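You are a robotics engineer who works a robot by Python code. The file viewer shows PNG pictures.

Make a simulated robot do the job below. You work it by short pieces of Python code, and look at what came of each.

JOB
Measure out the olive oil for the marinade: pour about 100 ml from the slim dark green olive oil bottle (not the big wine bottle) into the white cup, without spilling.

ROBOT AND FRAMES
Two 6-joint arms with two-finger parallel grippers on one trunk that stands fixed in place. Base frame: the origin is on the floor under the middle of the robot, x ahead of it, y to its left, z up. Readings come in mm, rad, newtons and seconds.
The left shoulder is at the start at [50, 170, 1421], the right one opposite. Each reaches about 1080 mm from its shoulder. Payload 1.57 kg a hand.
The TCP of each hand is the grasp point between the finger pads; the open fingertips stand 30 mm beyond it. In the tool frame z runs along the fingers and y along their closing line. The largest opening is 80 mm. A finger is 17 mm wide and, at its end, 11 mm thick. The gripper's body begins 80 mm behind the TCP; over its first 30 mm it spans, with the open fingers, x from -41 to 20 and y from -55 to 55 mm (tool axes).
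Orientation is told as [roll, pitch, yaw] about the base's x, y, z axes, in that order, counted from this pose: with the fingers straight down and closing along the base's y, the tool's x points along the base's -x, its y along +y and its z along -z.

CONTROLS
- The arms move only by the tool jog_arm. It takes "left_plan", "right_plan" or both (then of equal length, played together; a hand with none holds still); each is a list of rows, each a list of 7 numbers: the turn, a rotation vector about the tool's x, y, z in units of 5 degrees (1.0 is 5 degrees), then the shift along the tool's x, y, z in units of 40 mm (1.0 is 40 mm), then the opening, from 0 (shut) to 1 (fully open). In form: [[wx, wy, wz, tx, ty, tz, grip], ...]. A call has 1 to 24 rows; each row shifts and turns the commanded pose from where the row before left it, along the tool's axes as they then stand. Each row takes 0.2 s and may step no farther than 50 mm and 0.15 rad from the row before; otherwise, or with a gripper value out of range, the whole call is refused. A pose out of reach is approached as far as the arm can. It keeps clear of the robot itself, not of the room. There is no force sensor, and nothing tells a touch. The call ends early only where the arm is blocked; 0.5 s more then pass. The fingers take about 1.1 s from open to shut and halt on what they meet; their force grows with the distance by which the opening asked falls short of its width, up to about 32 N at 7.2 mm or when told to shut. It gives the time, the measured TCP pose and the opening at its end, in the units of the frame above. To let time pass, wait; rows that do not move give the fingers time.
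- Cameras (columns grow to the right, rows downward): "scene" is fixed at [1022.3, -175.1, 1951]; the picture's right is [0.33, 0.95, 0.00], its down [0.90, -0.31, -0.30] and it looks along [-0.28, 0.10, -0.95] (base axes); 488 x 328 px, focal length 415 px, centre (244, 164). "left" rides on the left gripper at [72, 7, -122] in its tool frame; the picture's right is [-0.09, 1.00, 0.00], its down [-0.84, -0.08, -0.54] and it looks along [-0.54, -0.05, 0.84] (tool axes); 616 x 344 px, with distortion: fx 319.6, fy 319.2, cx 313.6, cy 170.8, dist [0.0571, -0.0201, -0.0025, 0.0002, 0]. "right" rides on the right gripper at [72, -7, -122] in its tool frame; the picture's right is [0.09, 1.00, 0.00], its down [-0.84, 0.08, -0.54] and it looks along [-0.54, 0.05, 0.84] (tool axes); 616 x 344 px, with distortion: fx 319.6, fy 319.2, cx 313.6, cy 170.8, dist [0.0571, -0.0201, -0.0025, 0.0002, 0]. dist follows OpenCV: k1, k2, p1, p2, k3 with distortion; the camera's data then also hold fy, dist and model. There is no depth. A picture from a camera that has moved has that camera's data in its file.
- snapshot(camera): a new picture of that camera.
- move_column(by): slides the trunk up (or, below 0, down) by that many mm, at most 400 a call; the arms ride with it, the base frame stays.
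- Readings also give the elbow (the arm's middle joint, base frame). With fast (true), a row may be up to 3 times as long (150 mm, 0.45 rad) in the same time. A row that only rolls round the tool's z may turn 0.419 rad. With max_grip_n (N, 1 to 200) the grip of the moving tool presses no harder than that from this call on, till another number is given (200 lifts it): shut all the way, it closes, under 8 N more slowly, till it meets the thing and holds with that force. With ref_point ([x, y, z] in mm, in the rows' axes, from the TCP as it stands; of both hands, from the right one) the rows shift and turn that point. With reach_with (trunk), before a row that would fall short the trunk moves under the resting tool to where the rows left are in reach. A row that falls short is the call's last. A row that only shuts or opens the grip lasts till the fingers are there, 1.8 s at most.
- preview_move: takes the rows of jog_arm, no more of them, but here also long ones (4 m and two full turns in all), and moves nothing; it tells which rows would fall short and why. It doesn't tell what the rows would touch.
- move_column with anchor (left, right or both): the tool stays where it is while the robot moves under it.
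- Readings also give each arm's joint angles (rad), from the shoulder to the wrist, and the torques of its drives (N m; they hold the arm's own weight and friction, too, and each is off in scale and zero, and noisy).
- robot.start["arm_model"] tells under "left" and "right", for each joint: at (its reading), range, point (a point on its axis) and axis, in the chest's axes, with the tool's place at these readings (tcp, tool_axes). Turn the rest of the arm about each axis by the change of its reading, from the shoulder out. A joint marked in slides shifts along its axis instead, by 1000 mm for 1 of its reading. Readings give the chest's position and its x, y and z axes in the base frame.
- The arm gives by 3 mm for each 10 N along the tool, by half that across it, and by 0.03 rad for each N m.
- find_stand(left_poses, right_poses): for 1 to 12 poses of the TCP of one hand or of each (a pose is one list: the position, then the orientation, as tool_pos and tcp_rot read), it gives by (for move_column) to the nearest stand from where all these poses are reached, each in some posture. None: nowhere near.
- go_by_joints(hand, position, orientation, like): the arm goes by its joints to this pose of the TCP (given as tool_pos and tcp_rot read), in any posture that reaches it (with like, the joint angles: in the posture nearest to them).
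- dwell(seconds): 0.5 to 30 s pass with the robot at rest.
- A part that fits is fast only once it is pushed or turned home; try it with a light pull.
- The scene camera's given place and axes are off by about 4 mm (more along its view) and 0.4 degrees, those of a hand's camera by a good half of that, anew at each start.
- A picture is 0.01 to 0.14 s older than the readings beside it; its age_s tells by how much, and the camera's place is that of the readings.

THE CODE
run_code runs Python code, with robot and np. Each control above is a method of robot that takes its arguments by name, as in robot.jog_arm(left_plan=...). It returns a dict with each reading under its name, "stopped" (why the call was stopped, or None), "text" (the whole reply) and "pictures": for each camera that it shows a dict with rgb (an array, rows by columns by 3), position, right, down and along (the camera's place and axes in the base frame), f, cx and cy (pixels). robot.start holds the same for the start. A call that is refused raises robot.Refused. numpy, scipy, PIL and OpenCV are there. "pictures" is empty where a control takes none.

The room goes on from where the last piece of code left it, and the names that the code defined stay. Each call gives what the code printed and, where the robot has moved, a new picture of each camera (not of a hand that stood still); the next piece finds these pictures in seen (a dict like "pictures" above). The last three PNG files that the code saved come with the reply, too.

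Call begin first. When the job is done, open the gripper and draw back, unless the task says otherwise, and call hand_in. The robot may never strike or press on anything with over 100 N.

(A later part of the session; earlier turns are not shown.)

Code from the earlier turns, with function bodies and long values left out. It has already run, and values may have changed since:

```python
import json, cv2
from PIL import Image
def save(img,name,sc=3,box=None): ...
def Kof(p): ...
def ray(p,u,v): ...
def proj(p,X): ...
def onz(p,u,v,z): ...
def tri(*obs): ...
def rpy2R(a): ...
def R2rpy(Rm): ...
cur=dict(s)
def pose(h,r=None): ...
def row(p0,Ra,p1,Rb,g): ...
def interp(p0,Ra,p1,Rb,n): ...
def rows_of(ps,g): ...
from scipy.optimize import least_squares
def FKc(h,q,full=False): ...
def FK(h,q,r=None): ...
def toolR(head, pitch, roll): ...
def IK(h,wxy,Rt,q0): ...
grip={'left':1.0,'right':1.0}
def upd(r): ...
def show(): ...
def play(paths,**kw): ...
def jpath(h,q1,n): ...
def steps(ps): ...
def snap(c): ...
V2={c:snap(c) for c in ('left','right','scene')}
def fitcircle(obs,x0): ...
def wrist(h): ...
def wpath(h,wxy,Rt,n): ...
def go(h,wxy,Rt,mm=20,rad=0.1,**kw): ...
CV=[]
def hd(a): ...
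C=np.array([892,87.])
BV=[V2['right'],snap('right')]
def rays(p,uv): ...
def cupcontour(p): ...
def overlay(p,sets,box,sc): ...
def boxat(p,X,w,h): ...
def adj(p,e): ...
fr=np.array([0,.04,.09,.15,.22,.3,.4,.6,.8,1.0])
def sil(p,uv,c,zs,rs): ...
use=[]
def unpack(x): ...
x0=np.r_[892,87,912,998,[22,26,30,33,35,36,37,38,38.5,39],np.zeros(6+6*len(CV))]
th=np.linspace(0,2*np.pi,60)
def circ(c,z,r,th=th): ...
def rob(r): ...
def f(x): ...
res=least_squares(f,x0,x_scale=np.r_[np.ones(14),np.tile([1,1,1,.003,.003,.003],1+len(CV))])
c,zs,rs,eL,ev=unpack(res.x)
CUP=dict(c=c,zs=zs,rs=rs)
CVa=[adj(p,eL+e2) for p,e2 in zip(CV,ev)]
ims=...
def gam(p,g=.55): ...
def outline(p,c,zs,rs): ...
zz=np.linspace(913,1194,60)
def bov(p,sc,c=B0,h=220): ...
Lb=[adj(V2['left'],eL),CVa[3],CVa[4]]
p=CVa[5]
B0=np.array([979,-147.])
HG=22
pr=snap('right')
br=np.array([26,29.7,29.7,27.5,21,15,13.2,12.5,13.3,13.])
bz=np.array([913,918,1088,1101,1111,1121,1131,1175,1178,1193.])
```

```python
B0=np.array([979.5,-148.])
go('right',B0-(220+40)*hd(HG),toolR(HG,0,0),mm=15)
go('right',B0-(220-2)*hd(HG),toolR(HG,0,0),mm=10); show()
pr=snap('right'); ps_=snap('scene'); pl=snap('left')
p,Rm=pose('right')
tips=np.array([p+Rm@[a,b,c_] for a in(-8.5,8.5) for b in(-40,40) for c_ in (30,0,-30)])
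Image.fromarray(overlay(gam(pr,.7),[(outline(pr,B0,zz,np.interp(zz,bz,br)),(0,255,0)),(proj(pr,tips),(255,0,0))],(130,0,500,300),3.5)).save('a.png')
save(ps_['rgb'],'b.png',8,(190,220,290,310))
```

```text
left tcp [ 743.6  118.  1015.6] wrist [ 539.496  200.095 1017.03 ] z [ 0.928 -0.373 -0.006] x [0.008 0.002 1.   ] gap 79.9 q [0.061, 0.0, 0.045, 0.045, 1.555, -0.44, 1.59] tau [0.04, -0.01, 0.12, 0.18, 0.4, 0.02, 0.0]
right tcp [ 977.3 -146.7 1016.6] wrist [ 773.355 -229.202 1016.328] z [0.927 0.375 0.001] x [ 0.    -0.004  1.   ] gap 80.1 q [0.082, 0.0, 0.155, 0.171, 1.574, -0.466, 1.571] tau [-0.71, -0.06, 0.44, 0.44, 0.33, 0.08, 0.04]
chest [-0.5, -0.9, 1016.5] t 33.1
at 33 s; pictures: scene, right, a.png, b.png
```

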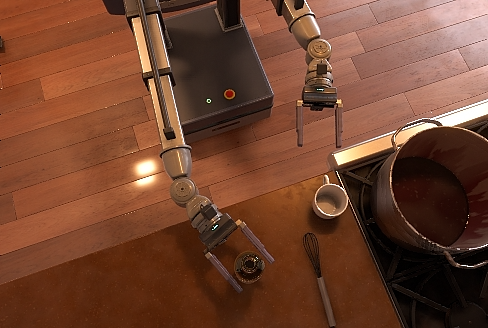

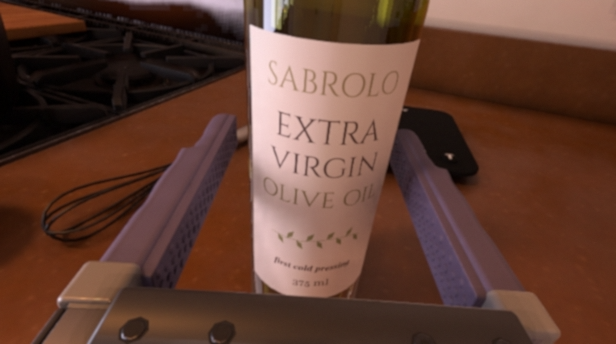

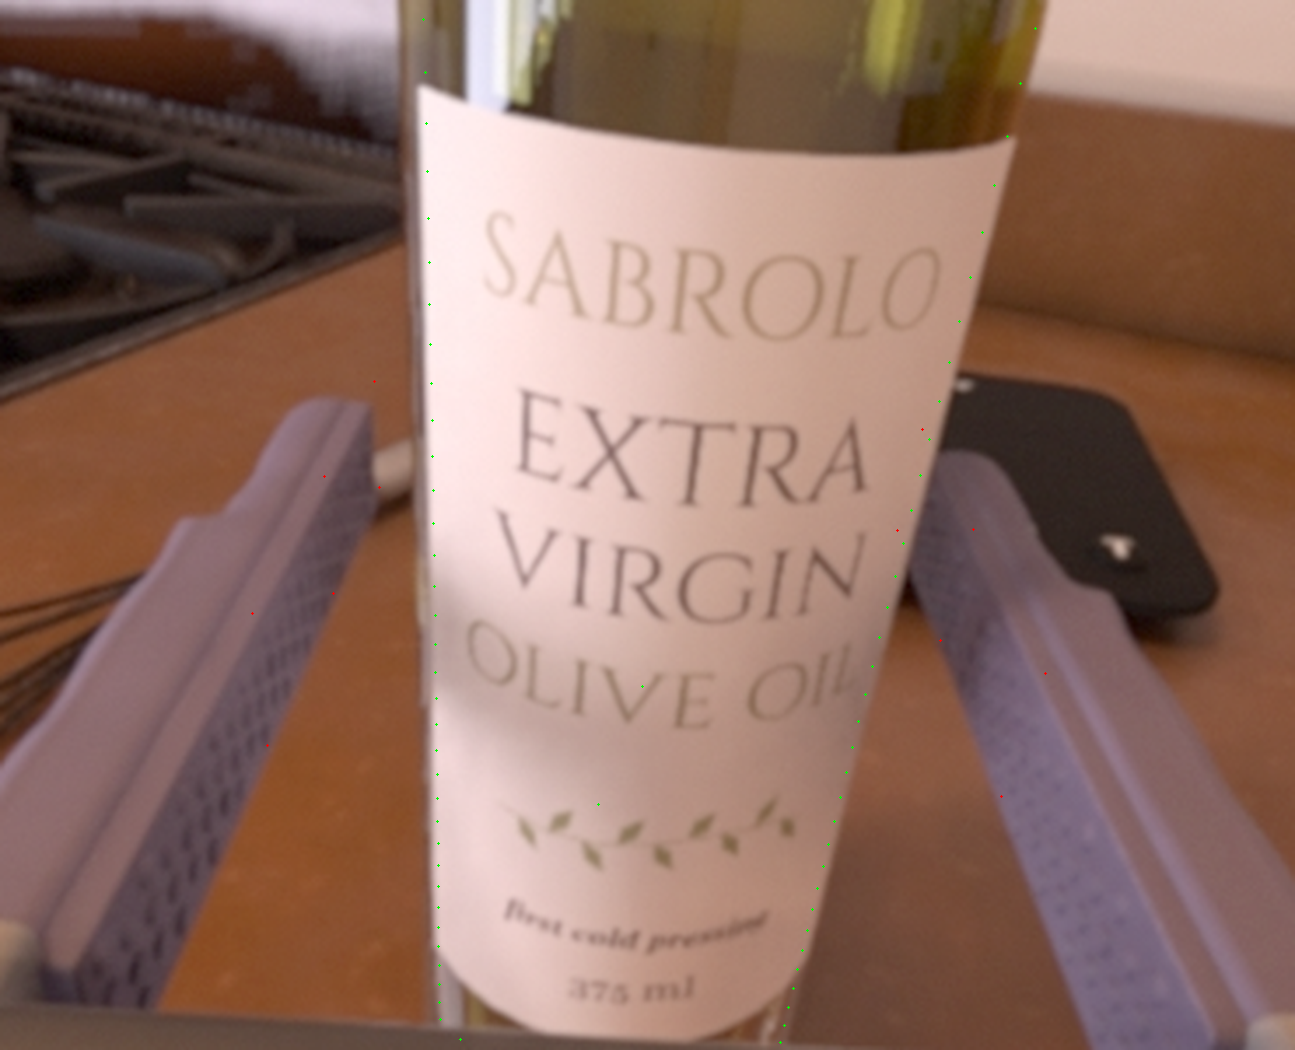

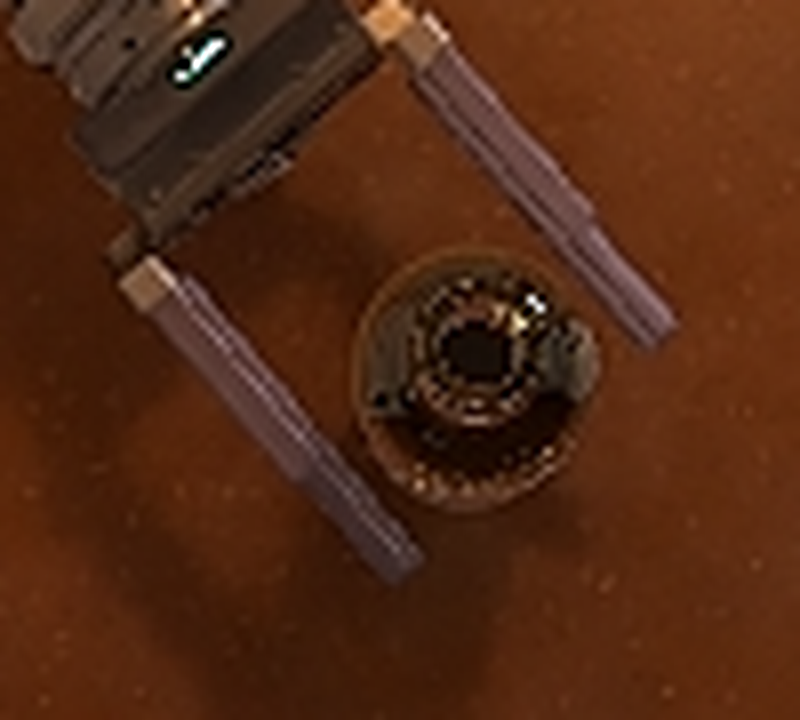

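```python
upd(robot.jog_arm(right_plan=[[0,0,0,0,2/40,2/40,1],[0,0,0,0,0,0,1]])); show()
upd(robot.jog_arm(right_plan=[[0,0,0,0,0,0,0]],max_grip_n=6)); print(cur['right_finger_gap'])
upd(robot.jog_arm(right_plan=[[0,0,0,0,0,0,0]]*4)); print(cur['right_finger_gap'])
upd(robot.jog_arm(right_plan=[[0,0,0,0,0,0,0]]*4,max_grip_n=200)); grip['right']=0
show()
GP=pose('right'); Gchest=cur['chest position'][2]; Gq=list(cur['right_joint angles'])
pr0=snap('right'); save(snap('scene')['rgb'],'b.png',8,(190,220,290,310))
```

```text
left tcp [ 743.7  118.  1015.5] wrist [ 539.514  199.891 1016.932] z [ 0.928 -0.372 -0.007] x [0.008 0.002 1.   ] gap 79.9 q [0.061, 0.0, 0.045, 0.045, 1.555, -0.44, 1.59] tau [0.07, -0.04, 0.14, 0.23, 0.39, 0.05, -0.01]
right tcp [ 980.3 -147.2 1017.6] wrist [ 776.521 -230.11  1017.374] z [0.926 0.377 0.001] x [ 0.    -0.003  1.   ] gap 80.1 q [0.084, 0.0, 0.157, 0.171, 1.576, -0.469, 1.571] tau [0.23, -0.05, -0.2, 0.01, 0.45, -0.04, -0.02]
chest [-0.4, -0.9, 1016.5] t 33.7
61.9
61.9
left tcp [ 743.4  118.3 1015.7] wrist [ 538.89   199.374 1017.277] z [ 0.93  -0.369 -0.007] x [0.009 0.002 1.   ] gap 79.9 q [0.061, 0.0, 0.045, 0.045, 1.555, -0.44, 1.59] tau [0.06, -0.03, 0.01, 0.13, 0.39, 0.03, 0.0]
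right tcp [ 978.9 -146.5 1017.2] wrist [ 774.709 -228.391 1017.515] z [ 0.928  0.372 -0.001] x [ 0.003 -0.005  1.   ] gap 61.8 q [0.082, 0.0, 0.155, 0.171, 1.569, -0.464, 1.576] tau [2.23, -0.06, 0.65, 0.71, 0.16, 0.57, -0.06]
chest [-0.7, -0.6, 1016.5] t 38.2
at 38 s; pictures: scene, right, b.png
```

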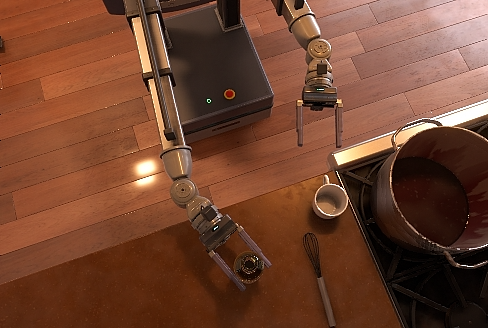

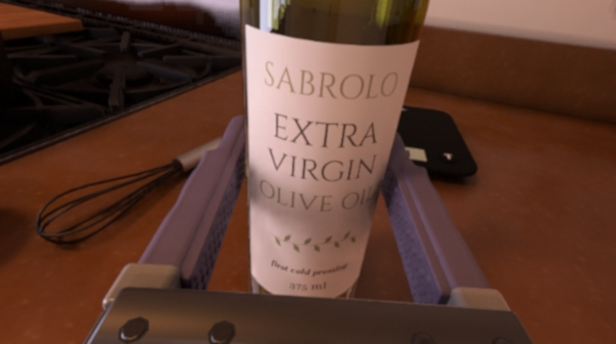

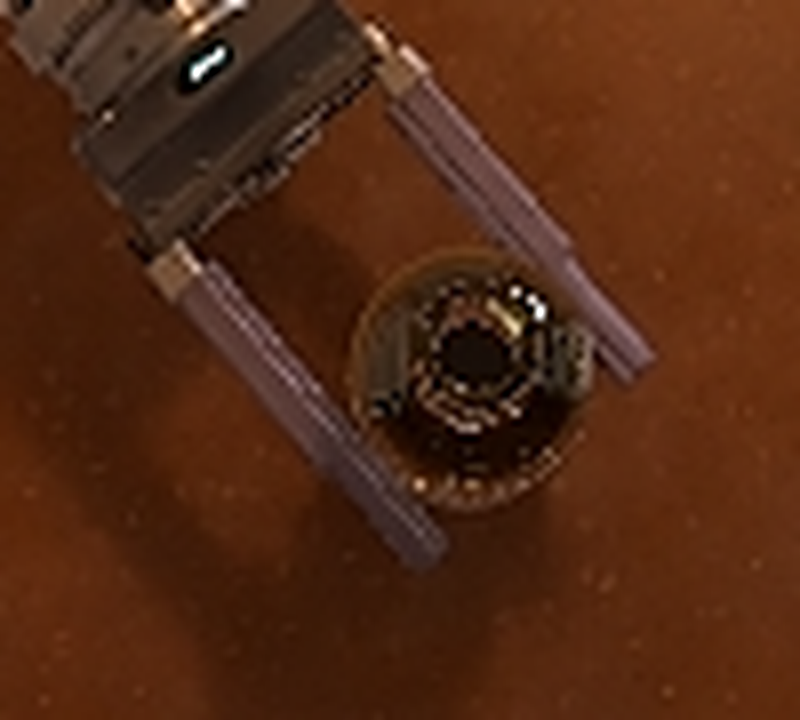

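```python
upd(robot.move_column(by=20)); show()
upd(robot.move_column(by=75)); show()
pr1=snap('right')
def slip(a,b):
    A=cv2.cvtColor(a['rgb'],cv2.COLOR_RGB2GRAY).astype(np.float32);B=cv2.cvtColor(b['rgb'],cv2.COLOR_RGB2GRAY).astype(np.float32)
    out=[]
    for (x0,y0,x1,y1) in ((275,110,375,180),(272,225,355,285)):
        hp=lambda I:I-cv2.GaussianBlur(I,(0,0),5)
        m=cv2.matchTemplate(hp(B)[y0-15:y1+15,x0-15:x1+15],hp(A)[y0:y1,x0:x1],cv2.TM_CCOEFF_NORMED)
        _,v,_,l=cv2.minMaxLoc(m); out.append((l[0]-15,l[1]-15,round(v,2)))
    return out
print(slip(pr0,pr1))
```

```text
left tcp [ 741.9  119.3 1034.5] wrist [ 537.633  200.987 1035.972] z [ 0.928 -0.371 -0.007] x [0.008 0.001 1.   ] gap 79.9 q [0.061, 0.0, 0.044, 0.044, 1.553, -0.44, 1.59] tau [-0.07, -0.05, 0.14, 0.25, 0.47, 0.03, -0.06]
right tcp [ 979.1 -148.2 1037.3] wrist [ 774.991 -230.294 1037.538] z [ 0.928  0.373 -0.001] x [ 0.002 -0.002  1.   ] gap 63.1 q [0.082, 0.0, 0.155, 0.171, 1.569, -0.463, 1.574] tau [-0.43, -0.06, -0.3, -0.28, 0.49, 0.0, -0.05]
chest [1.8, -1.0, 1037.1] t 39.1
left tcp [ 743.7  116.8 1109.6] wrist [ 539.348  198.282 1110.461] z [ 0.929 -0.37  -0.004] x [0.005 0.003 1.   ] gap 79.9 q [0.059, 0.0, 0.044, 0.044, 1.562, -0.44, 1.583] tau [-0.05, -0.03, 0.06, 0.17, 0.47, 0.02, -0.04]
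right tcp [ 981.3 -147.8 1110.2] wrist [ 776.865 -229.077 1109.586] z [0.929 0.369 0.003] x [-0.003 -0.001  1.   ] gap 61.5 q [0.082, 0.0, 0.157, 0.171, 1.581, -0.461, 1.56] tau [-0.22, -0.06, -0.02, -0.43, 1.02, -0.03, -0.03]
chest [0.8, 0.2, 1110.7] t 40.6
[(-6, -7, 0.1), (2, 7, 0.18)]
at 41 s; pictures: scene, right, left
```

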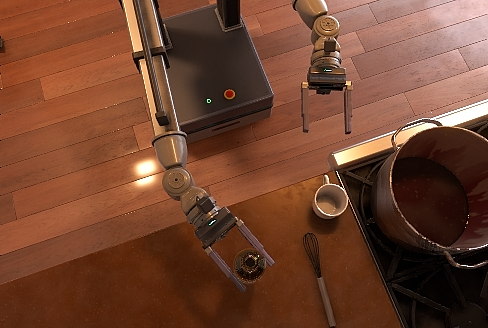

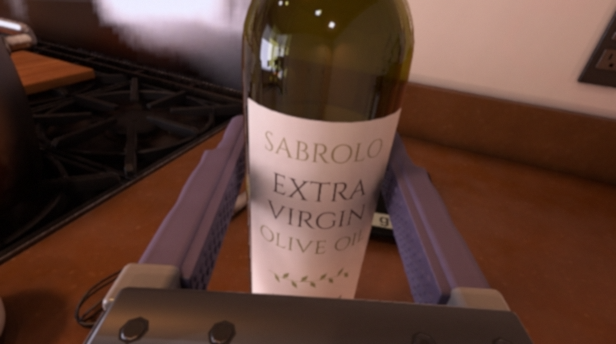

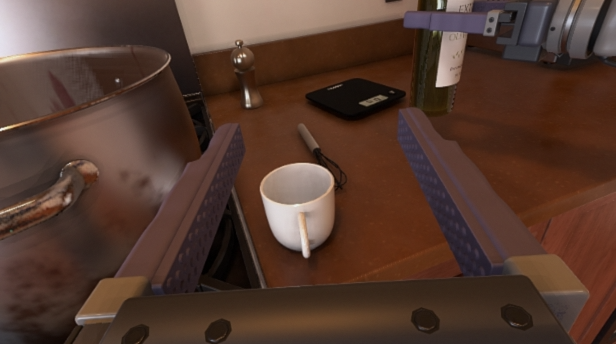

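```python
pl=adj(seen['left'],eL)
def labelz(p,u,v,r=31):
    pp,Rm=pose('right'); o,d=ray(p,u,v); o=Rm.T@(o-pp); d=Rm.T@d
    a=d[1]**2+d[2]**2; b=2*(o[1]*d[1]+o[2]*d[2]); c_=o[1]**2+o[2]**2-r*r
    t=(-b-np.sqrt(b*b-4*a*c_))/2/a; return o+t*d
print('label top now',labelz(pr1,322,119))
keep=dict(cur); cur['right_tool_pos']=GP[0]; cur['right_tcp_rot']=R2rpy(GP[1]); print('before',labelz(pr0,330,42)); cur.update(keep)
upd(robot.dwell(seconds=0.5)); pr2=snap('right'); print(slip(pr1,pr2), slip(seen['right'],pr2)); show()
br=np.array([27,31,31,28.5,22,15.5,13.5,12.5,13.3,13.])
Bn=pose('right')[0][:2]
Image.fromarray(overlay(gam(pl,.7),[(outline(pl,Bn,zz+68,np.interp(zz,bz,br)),(0,255,0)),(proj(pl,circ(Bn,bz[0]+68,br[0])[::3]),(255,0,0))],(380,0,540,140),7)).save('a.png')
```

```text
label top now [ 33.23    0.502 -30.996]
before [ 55.677  -0.213 -30.999]
[(0, 0, 1.0), (0, 0, 0.99)] [(0, 0, 1.0), (0, 0, 0.99)]
left tcp [ 743.9  116.8 1109.8] wrist [ 539.466  198.078 1110.64 ] z [ 0.929 -0.369 -0.004] x [0.005 0.003 1.   ] gap 79.9 q [0.059, 0.0, 0.045, 0.045, 1.564, -0.44, 1.581] tau [0.55, -0.02, 0.23, 0.34, 0.46, -0.04, -0.05]
right tcp [ 980.8 -147.3 1110.6] wrist [ 776.529 -228.985 1109.547] z [0.929 0.371 0.005] x [-0.004 -0.002  1.   ] gap 61.5 q [0.08, 0.0, 0.155, 0.171, 1.585, -0.461, 1.559] tau [-0.05, -0.05, 0.08, -0.06, 0.95, -0.05, 0.0]
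chest [0.8, 0.1, 1110.8] t 41.1
at 41 s; pictures: scene, a.png
```

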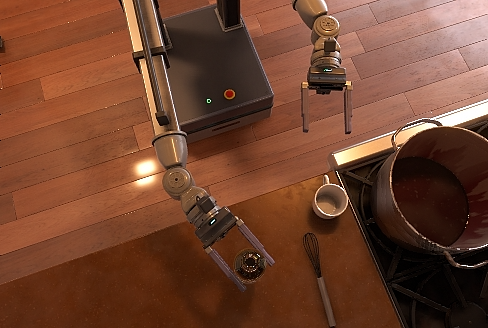

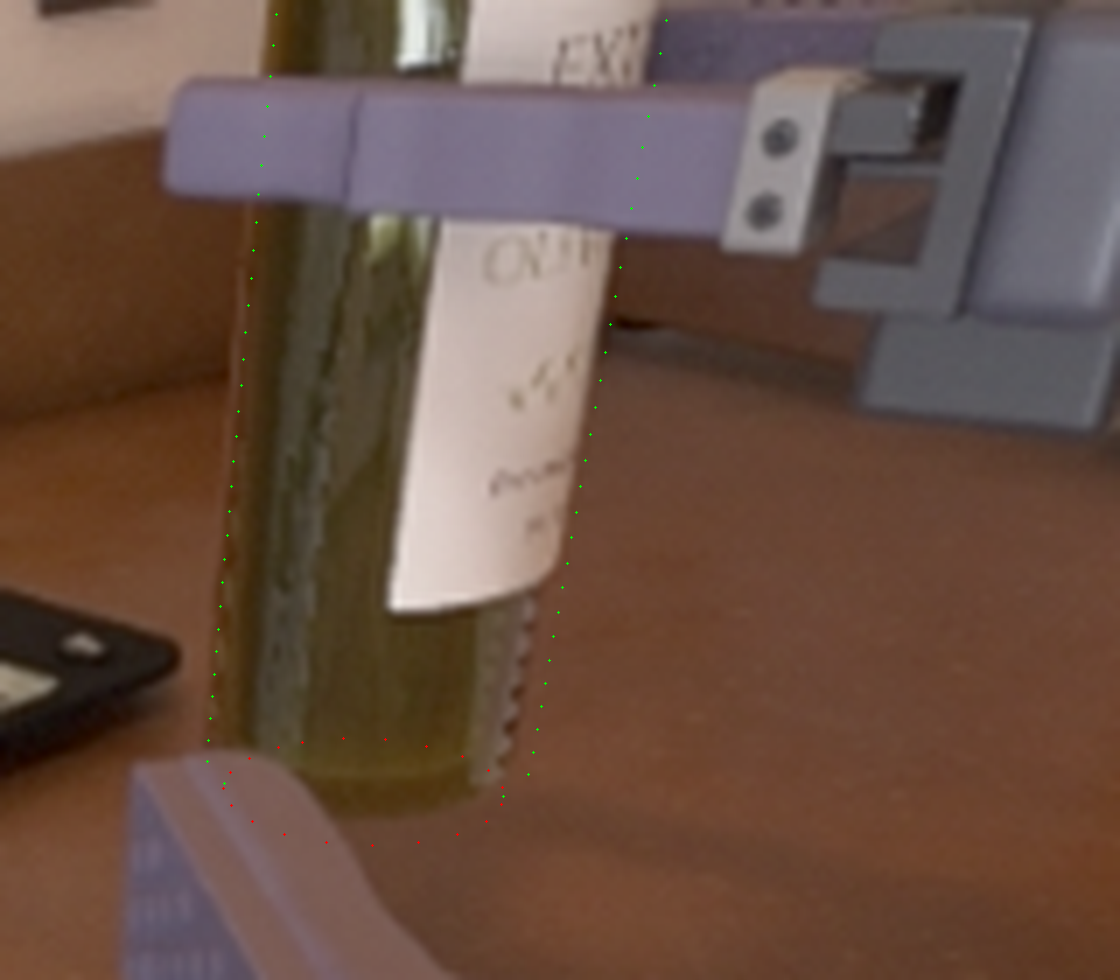

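```python
upd(robot.move_column(by=-62)); print(cur['chest position'],cur['right_tool_pos'],cur['right_finger_gap'],cur['right_joint torques'])
upd(robot.move_column(by=float(1038.5-cur['right_tool_pos'][2]))); upd(robot.dwell(seconds=0.5)); print(cur['chest position'],cur['right_tool_pos'],cur['right_finger_gap'],cur['right_joint torques'])
pr3=snap('right'); print(slip(pr1,pr3))
```

```text
[1.7, 0.1, 1049.7] [980.3, -147.1, 1049.4] 61.5 [0.02, -0.05, -0.16, 0.04, 0.9, -0.02, 0.04]
[1.6, -0.3, 1040.4] [979.8, -148.0, 1038.2] 61.5 [0.85, -0.05, -0.36, -0.38, 0.61, 0.19, -0.16]
[(0, 0, 0.99), (0, 0, 0.99)]
at 44 s; pictures: scene, right, left
```

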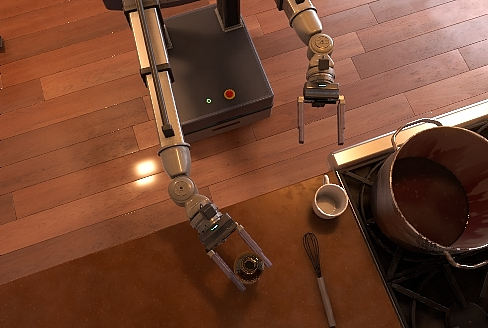

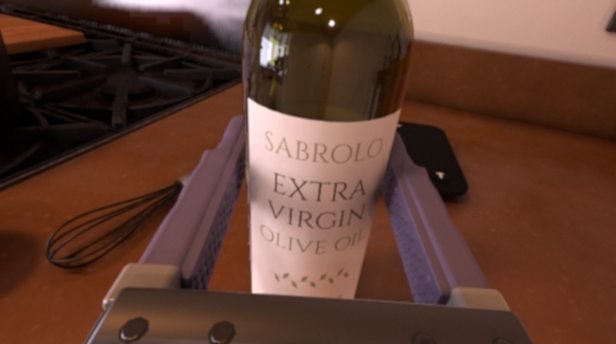

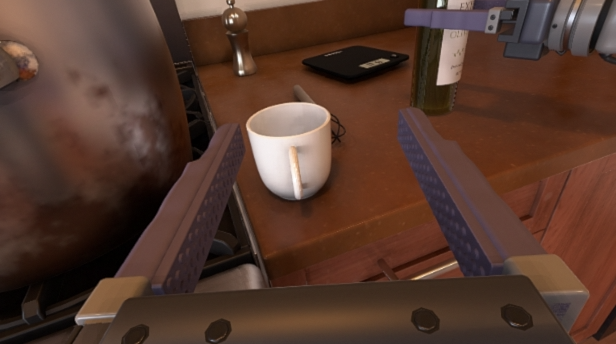

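```python
upd(robot.move_column(by=-1.5)); print(cur['chest position'],cur['right_tool_pos'],cur['right_joint torques'])
upd(robot.jog_arm(right_plan=[[0,0,0,0,0,0,1]])); grip['right']=1; upd(robot.dwell(seconds=1.0)); print(cur['right_finger_gap'],cur['right_tool_pos'])
upd(robot.move_column(by=float(1020-cur['right_tool_pos'][2])))
upd(robot.jog_arm(right_plan=[[0,0,0,0,0,0,0]])); grip['right']=0; print(cur['right_finger_gap'])
for i in range(4):
    upd(robot.dwell(seconds=0.6)); print(cur['right_finger_gap'],cur['right_tool_pos'])
GP=pose('right'); Gchest=cur['chest position'][2]
pr0=snap('right'); print(labelz(pr0,330,50)); show()
```

```text
[-1.2, 0.3, 1037.4] [979.4, -148.1, 1038.2] [-0.42, -0.05, -2.6, -2.88, -0.94, -0.16, 0.02]
79.9 [979.9, -147.3, 1037.5]
61.7
61.7 [979.0, -147.2, 1019.6]
61.7 [979.0, -147.2, 1019.6]
61.7 [979.0, -147.2, 1019.6]
61.7 [979.0, -147.2, 1019.6]
[ 53.343   0.068 -31.   ]
left tcp [ 743.5  117.8 1019.3] wrist [ 539.069  199.078 1020.7  ] z [ 0.929 -0.369 -0.006] x [0.008 0.002 1.   ] gap 79.9 q [0.061, 0.0, 0.045, 0.045, 1.557, -0.44, 1.588] tau [0.03, 0.0, 0.27, -0.2, 0.39, 0.02, 0.0]
right tcp [ 979.  -147.2 1019.6] wrist [ 774.483 -228.273 1019.568] z [0.93  0.369 0.   ] x [ 0.    -0.001  1.   ] gap 61.7 q [0.08, 0.0, 0.155, 0.171, 1.573, -0.459, 1.571] tau [-1.5, -0.05, -1.52, -1.78, 0.21, -0.47, 0.02]
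chest [0.7, -1.1, 1021.1] t 51.5
at 52 s; pictures: scene, right, left
```

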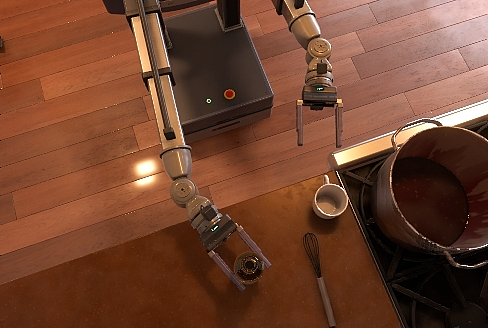

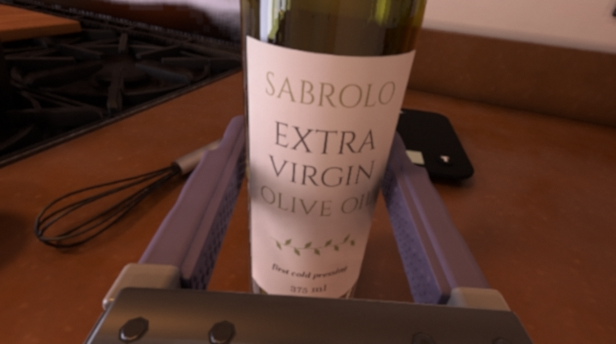

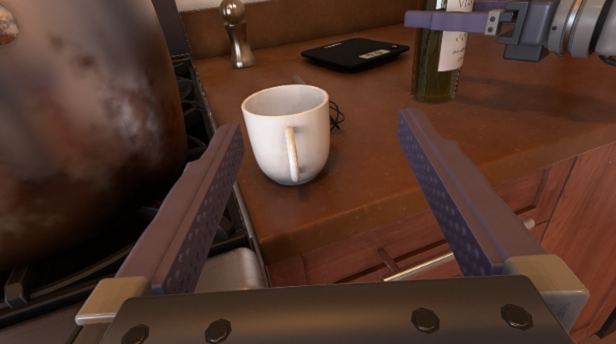

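```python
upd(robot.move_column(by=4)); print(cur['right_finger_gap'],cur['right_tool_pos'],cur['right_joint torques'],cur['clock'])
for i in range(6):
    upd(robot.jog_arm(right_plan=[[0,0,0,0,0,0.02*(-1)**i,0]])); print(cur['right_finger_gap'],cur['right_tool_pos'],cur['right_joint torques'],cur['clock'])
upd(robot.jog_arm(left_plan=[[0,0,0,0,0,-0.02,1]])); print(cur['right_finger_gap'],cur['clock'])
upd(robot.dwell(seconds=1)); print(cur['right_finger_gap'],cur['clock'])
import time
for i in range(3):
    t=time.time(); pr1=snap('right'); print(cur['clock'],pr1['age_s'],time.time()-t)
print(slip(pr0,pr1))
```

```text
61.7 [980.4, -146.5, 1021.8] [-0.43, -0.04, 0.06, 0.2, 1.03, 0.1, -0.04] 52.1
61.7 [980.6, -146.5, 1021.8] [0.0, -0.05, 0.07, 0.13, 1.0, 0.01, 0.01] 52.4
61.7 [980.6, -146.7, 1021.9] [0.13, -0.05, -0.03, -0.01, 0.97, -0.01, 0.01] 52.7
61.7 [980.8, -146.8, 1021.7] [-0.57, -0.05, 0.11, 0.14, 0.92, 0.06, 0.04] 53.1
61.7 [981.3, -147.9, 1021.6] [-0.48, -0.06, 0.01, 0.05, 1.04, 0.0, -0.04] 53.5
61.7 [981.4, -147.8, 1021.7] [-0.21, -0.05, 0.05, -0.34, 0.98, -0.02, 0.0] 53.7
61.7 [981.3, -147.7, 1021.7] [-0.03, -0.06, -0.24, -0.14, 0.96, -0.03, 0.01] 54.0
61.7 54.8
61.7 55.8
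55.8 0.123 0.6108992099761963
55.8 0.123 0.48667097091674805
55.8 0.123 0.4501626491546631
[(0, 0, 1.0), (0, 0, 0.99)]
at 56 s; pictures: scene, right, left
```

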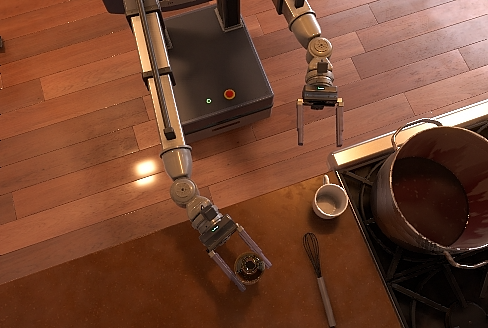

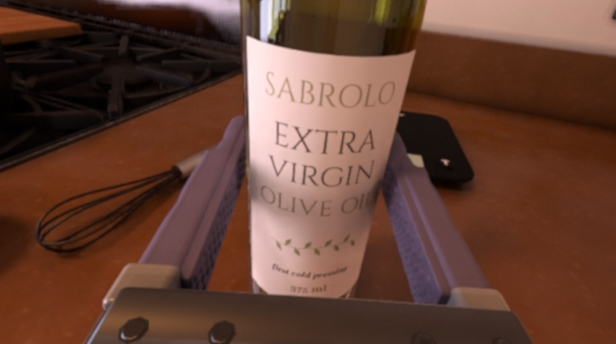

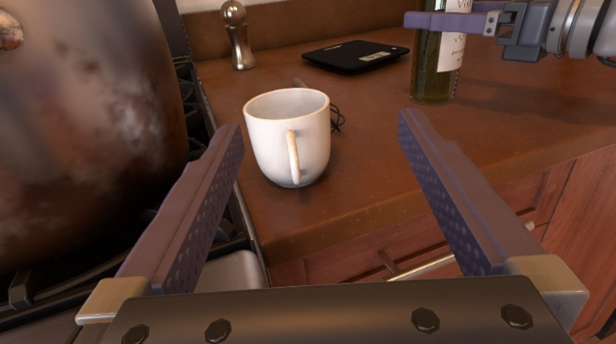

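```python
upd(robot.move_column(by=88))
go('right',np.array([940,-80])-220*hd(HG),toolR(HG,0,0),mm=10)
go('left',[600,175],toolR(-44,-22,0)); upd(robot.dwell(seconds=2))
show(); PB0=snap('left'); PB0pose=pose('right'); print(slip(pr0,snap('right')))
def bottle_pts(p,pp,Rm,off=np.zeros(3)):
    ss=np.linspace(913,1193,70); rr=np.interp(ss,bz,br); ax=Rm[:,0]
    cen=pp+Rm@off+np.outer(ss-1019.6,ax)
    d=cen-p['position']; n=np.cross(ax,d); n/=np.linalg.norm(n,axis=1)[:,None]
    rim=cen[-1]+np.outer(np.cos(th),Rm[:,1])*br[-1]+np.outer(np.sin(th),Rm[:,2])*br[-1]
    return [(proj(p,np.vstack([cen+n*rr[:,None],cen-n*rr[:,None]])),(0,255,0)),(proj(p,rim[::2]),(255,0,0))]
q=adj(PB0,eL); bx=boxat(q,PB0pose[0]+[0,0,60],150,300)
Image.fromarray(np.hstack([overlay(gam(q),bottle_pts(q,*PB0pose),bx,4.5),overlay(gam(q),[],bx,4.5)])).save('a.png'); print(bx)
```

```text
left tcp [ 745.6   33.7 1192. ] wrist [ 599.477  176.163 1109.827] z [ 0.664 -0.648  0.374] x [-0.268  0.26   0.928] gap 79.9 q [0.012, 0.0, 0.075, 0.075, 2.091, -0.857, 1.21] tau [0.03, -0.05, 0.09, 0.09, 0.61, -0.32, -0.02]
right tcp [ 940.3  -79.2 1109.5] wrist [ 736.619 -162.351 1109.629] z [ 0.926  0.378 -0.001] x [-0.001  0.004  1.   ] gap 61.7 q [-0.009, 0.0, 0.134, 0.15, 1.573, -0.377, 1.566] tau [-0.06, -0.05, -0.1, -0.34, 0.81, 0.0, 0.0]
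chest [2.3, -0.8, 1111.2] t 63.3
[(0, 0, 1.0), (0, 0, 0.99)]
(199, 2, 349, 302)
at 63 s; pictures: scene, right, left, a.png
```

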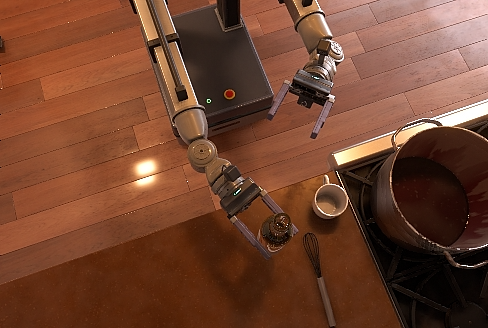

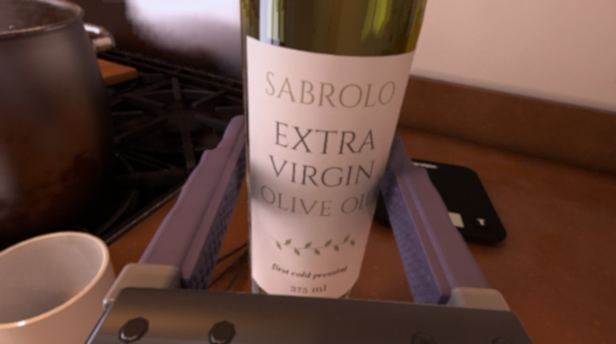

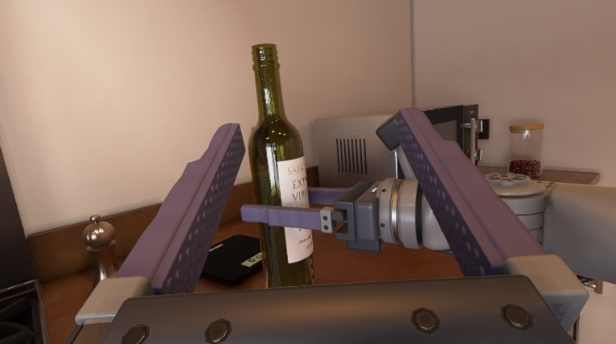

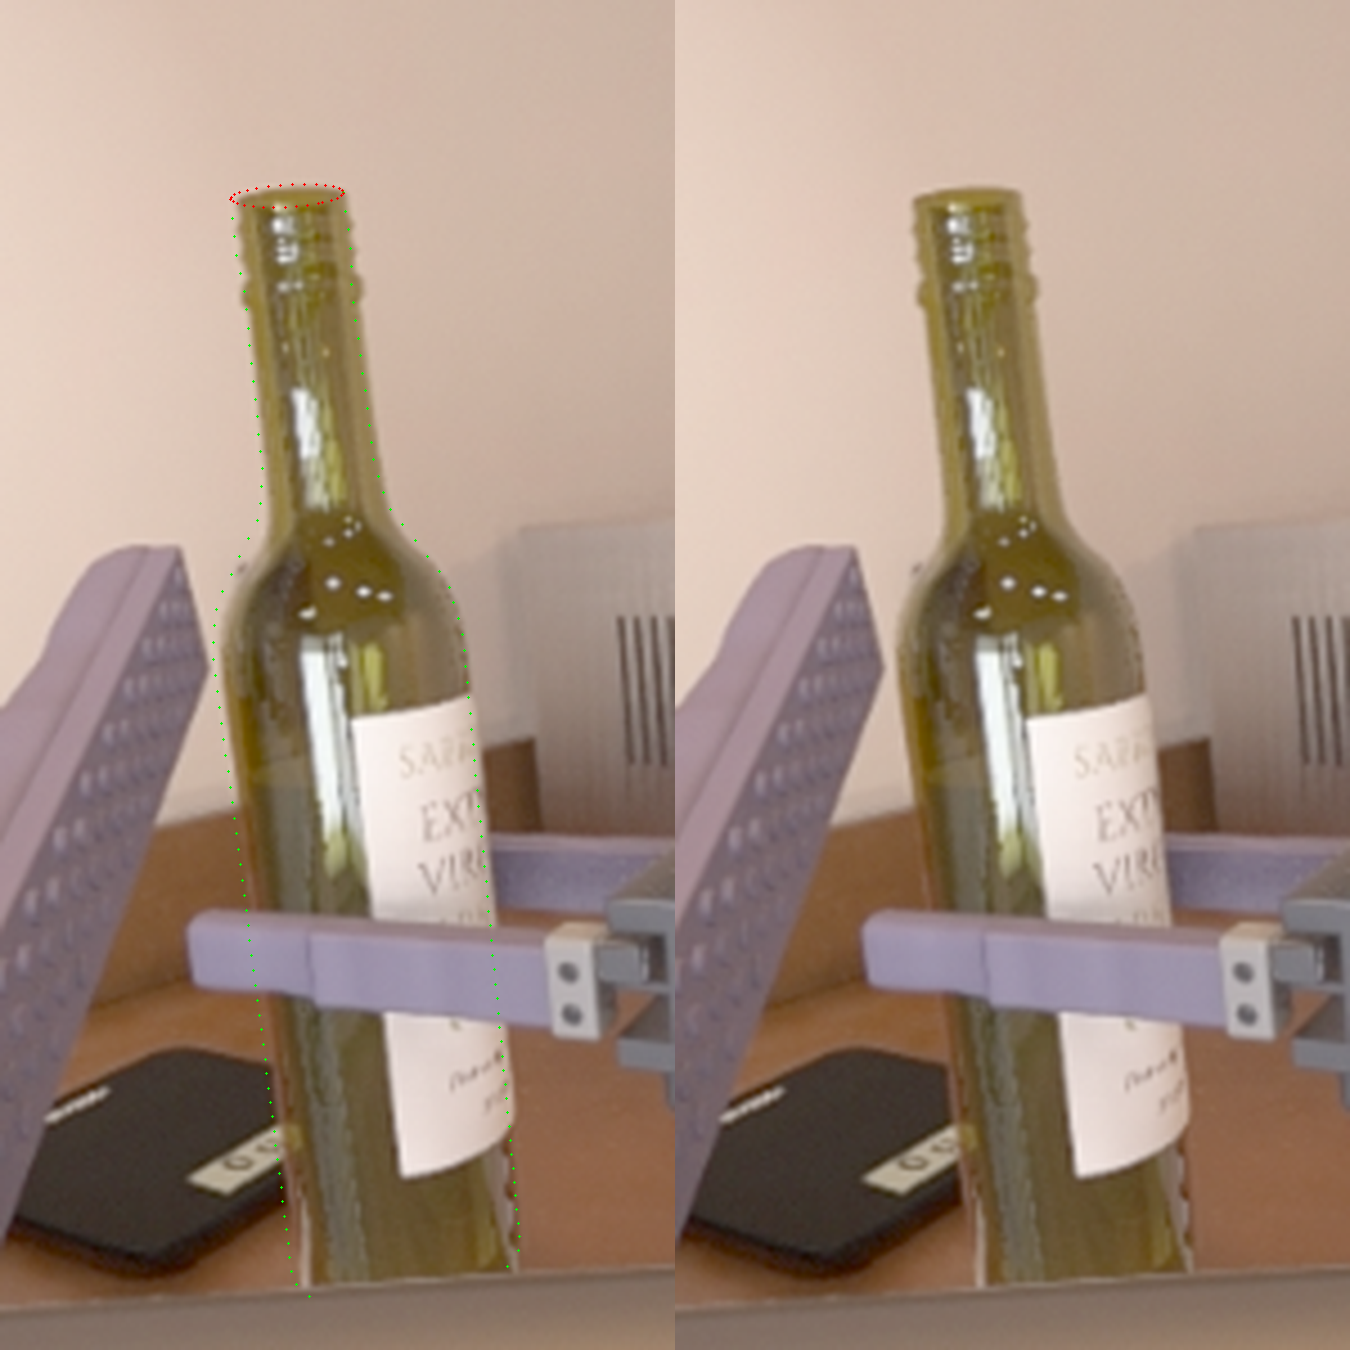

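```python
q=adj(PB0,eL)
lv=labelz(q,199+285/4.5-.4,2+788/4.5-.4,r=28); print('level',lv,'label top',labelz(q,199+360/4.5-.4,2+716/4.5-.4),'label bot',labelz(q,199+410/4.5-.4,2+1177/4.5-.4))
LIP=173.
# inner bottle model in tool x
sx=np.array([920,922,1084,1097,1107,1117,1127,1175,1192.6])-1019.6; sr=np.array([25,27.5,27.5,25,18.5,12,10,9,9.])
ssx=np.linspace(sx[0],sx[-1],400); ssr=np.interp(ssx,sx,sr); ds=ssx[1]-ssx[0]
def vol_upto(x): return (np.pi*ssr**2*ds)[ssx<=x].sum()/1000
def held(tilt,head=0):
    t=np.radians(tilt); zl=ssx[-1]*np.cos(t)-ssr[-1]*np.sin(t)+head
    d=np.clip((zl-ssx*np.cos(t))/np.sin(t)/ssr,-1,1)
    return (ssr**2*(np.pi-np.arccos(d)+d*np.sqrt(1-d*d))*ds).sum()/1000
print('full',vol_upto(200),'now',vol_upto(lv[0]))
for t in range(76,95,1): print(t,[round(held(t,h)) for h in (0,3,6,9)])
# cup
zi=np.linspace(921.5,992.5,143); ro=np.interp(zi,CUP['zs'],CUP['rs']); slope=np.gradient(ro,zi)
ri=ro-3.1*np.sqrt(1+slope**2); Vi=np.r_[0,np.cumsum(np.pi*((ri[1:]+ri[:-1])/2)**2*np.diff(zi))]/1000
for z in range(925,995,5): print(z,round(np.interp(z,zi,ri),1),round(np.interp(z,zi,Vi),1))
print(np.interp(100,Vi,zi))
```

```text
level [ 38.183 -27.974   1.211] label top [ 54.745 -24.171 -19.41 ] label bot [-60.869 -24.231 -19.335]
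full 462.43947621478816 now 327.32116699258916
76 [442, 451, 457, 460]
77 [436, 447, 455, 460]
78 [429, 442, 452, 458]
79 [420, 435, 447, 455]
80 [408, 426, 440, 451]
81 [393, 414, 432, 446]
82 [374, 399, 420, 437]
83 [350, 379, 404, 426]
84 [321, 353, 383, 409]
85 [290, 324, 356, 386]
86 [258, 293, 326, 359]
87 [225, 260, 295, 329]
88 [192, 227, 262, 297]
89 [160, 194, 229, 265]
90 [128, 161, 196, 231]
91 [98, 129, 163, 198]
92 [71, 99, 131, 165]
93 [46, 71, 101, 134]
94 [27, 47, 74, 104]
925 26.8 7.2
930 30.0 19.9
935 31.8 35.0
940 32.7 51.4
945 33.3 68.5
950 33.8 86.2
955 34.1 104.3
960 34.4 122.8
965 34.5 141.4
970 34.7 160.2
975 34.8 179.2
980 34.9 198.3
985 35.1 217.5
990 35.3 237.0
953.8169869455269
at 63 s; pictures: none, as the robot has not moved
```

```python
CC=CUP['c'].copy(); HP=20.; PIT=25.5
go('left',[590,190],toolR(-21,3,0))
u_dir=hd(HP+90); LIPXY=CC-10*u_dir
def tilt_of(Rm): return np.degrees(np.arccos(Rm[2,0]))
def lip_of(p,Rm):
    ax=Rm[:,0]; dn=np.array([0,0,-1.])+ax*ax[2]; dn/=np.linalg.norm(dn)+1e-9
    return p+LIP*ax+9*dn
WZ=wrist('right')[2]
def pourpose(t):
    ro=-np.degrees(np.arccos(np.cos(np.radians(t))/np.cos(np.radians(PIT))))
    Rm=toolR(HP,PIT,ro); off=lip_of(np.zeros(3),Rm)
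    return np.r_[LIPXY-off[:2],WZ+220*Rm[2,2]],Rm
p0,Ra=pose('right'); p1,Rb=pourpose(70); ro1=-np.degrees(np.arccos(np.cos(np.radians(70))/np.cos(np.radians(PIT))))
sm=lambda x:(lambda y:y*y*(3-2*y))(np.clip(x,0,1))
N=46; path=[]
for k in range(N+1):
    a=sm(k/N); Rm=toolR(HG+(HP-HG)*a,PIT*sm((a-.2)/.8),ro1*a)
    path.append((np.r_[p0[:2]+(p1[:2]-p0[:2])*a,WZ+220*Rm[2,2]],Rm))
path[0]=(p0,Ra); UP=path
for p,Rm in path[::5]: print(round(tilt_of(Rm)),p,lip_of(p,Rm),(p-107*Rm[:,0])[2]-31*np.sqrt(1-Rm[2,0]**2))
print(steps(path))
for t in (70,80,84,88,90): print(t,pourpose(t)[0],lip_of(*pourpose(t)))
pv=path[::3]+[pourpose(t) for t in (75,80,85,90)]
print(robot.preview_move(right_plan=rows_of(pv,0))['text'])
```

```text
0 [ 940.3  -79.2 1109.5] [ 938.269  -69.936 1282.474] 1002.4137323222869
2 [ 939.857  -79.345 1109.603] [ 933.986  -64.768 1282.123] 1001.4796598042907
8 [ 938.665  -79.736 1109.603] [ 926.204  -48.515 1279.544] 999.2727938104777
17 [ 936.933  -80.303 1108.519] [ 916.225  -25.125 1271.419] 997.1282024614428
28 [ 934.869  -80.979 1093.94 ] [ 914.571    4.666 1243.148] 984.7383151485982
40 [ 932.68   -81.697 1067.311] [ 918.036   34.61  1194.858] 965.1118156784015
51 [ 930.574  -82.387 1040.277] [ 917.915   57.779 1141.289] 949.2423856298877
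61 [ 928.759  -82.981 1022.537] [ 911.483   71.526 1098.95 ] 943.3411616603677
67 [ 927.443  -83.413 1015.757] [ 902.995   77.663 1074.638] 945.6414053988553
70 [ 926.833  -83.612 1014.892] [ 898.198   79.463 1065.847] 949.0330505201789
(np.float64(5.7907059334647615), 0.04656003397390647)
70 [ 926.815  -83.619 1014.891] [ 898.043   79.509 1065.603]
80 [ 943.052  -86.43  1014.891] [ 898.043   79.509 1036.069]
84 [ 948.987  -85.813 1014.891] [ 898.043   79.509 1024.024]
88 [ 954.565  -84.218 1014.891] [ 898.043   79.509 1011.934]
90 [ 957.213  -83.058 1014.891] [ 898.043   79.509 1005.891]
every row is in reach
at 65 s; pictures: scene, left
```

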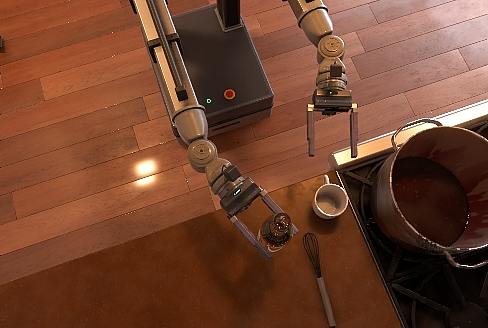

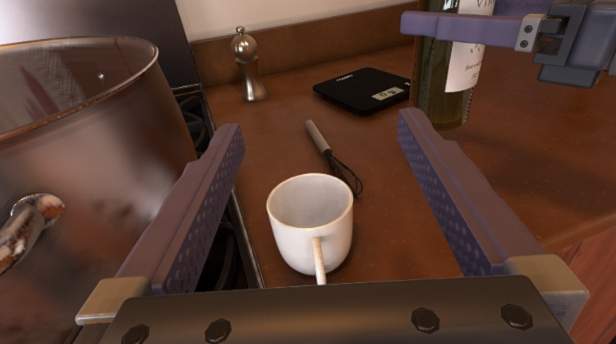

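```python
play({'right':UP}); upd(robot.dwell(seconds=1)); show()
pp=pose('right'); print('tilt',tilt_of(pp[1]),'lip',lip_of(*pp), slip(pr0,snap('right')))
pl=snap('left'); q=adj(pl,eL)
Image.fromarray(overlay(gam(q,.8),bottle_pts(q,*pp)+[(proj(q,circ(CC,992.5,38.5)),(0,0,255))],(200,0,560,300),3.6)).save('a.png')
sc_=snap('scene'); Image.fromarray(overlay(gam(sc_,.8),bottle_pts(sc_,*pp)+[(proj(sc_,circ(CC,992.5,38.5)),(0,0,255))],(220,140,380,290),7)).save('b.png')
```

```text
left tcp [ 797.6  110.2 1099.8] wrist [ 592.667  189.37  1111.397] z [ 0.932 -0.36  -0.053] x [ 0.05  -0.017  0.999] gap 79.9 q [0.038, 0.0, 0.072, 0.072, 1.44, -0.41, 1.693] tau [0.11, 0.01, -0.14, -0.19, 0.36, 0.14, 0.0]
right tcp [ 925.9  -85.2 1016.4] wrist [ 739.853 -153.9   1111.62 ] z [ 0.846  0.312 -0.433] x [-0.163  0.923  0.348] gap 61.7 q [-0.024, 0.0, 0.138, 0.152, 0.593, -0.548, 1.297] tau [-0.04, -0.06, 0.05, -0.23, 0.6, 1.77, -0.05]
chest [1.9, 0.3, 1111.0] t 75.8
tilt 69.65999827285577 lip [ 897.146   77.622 1068.094] [(0, 0, 0.99), (0, 0, 0.92)]
at 76 s; pictures: scene, right, a.png, b.png
```

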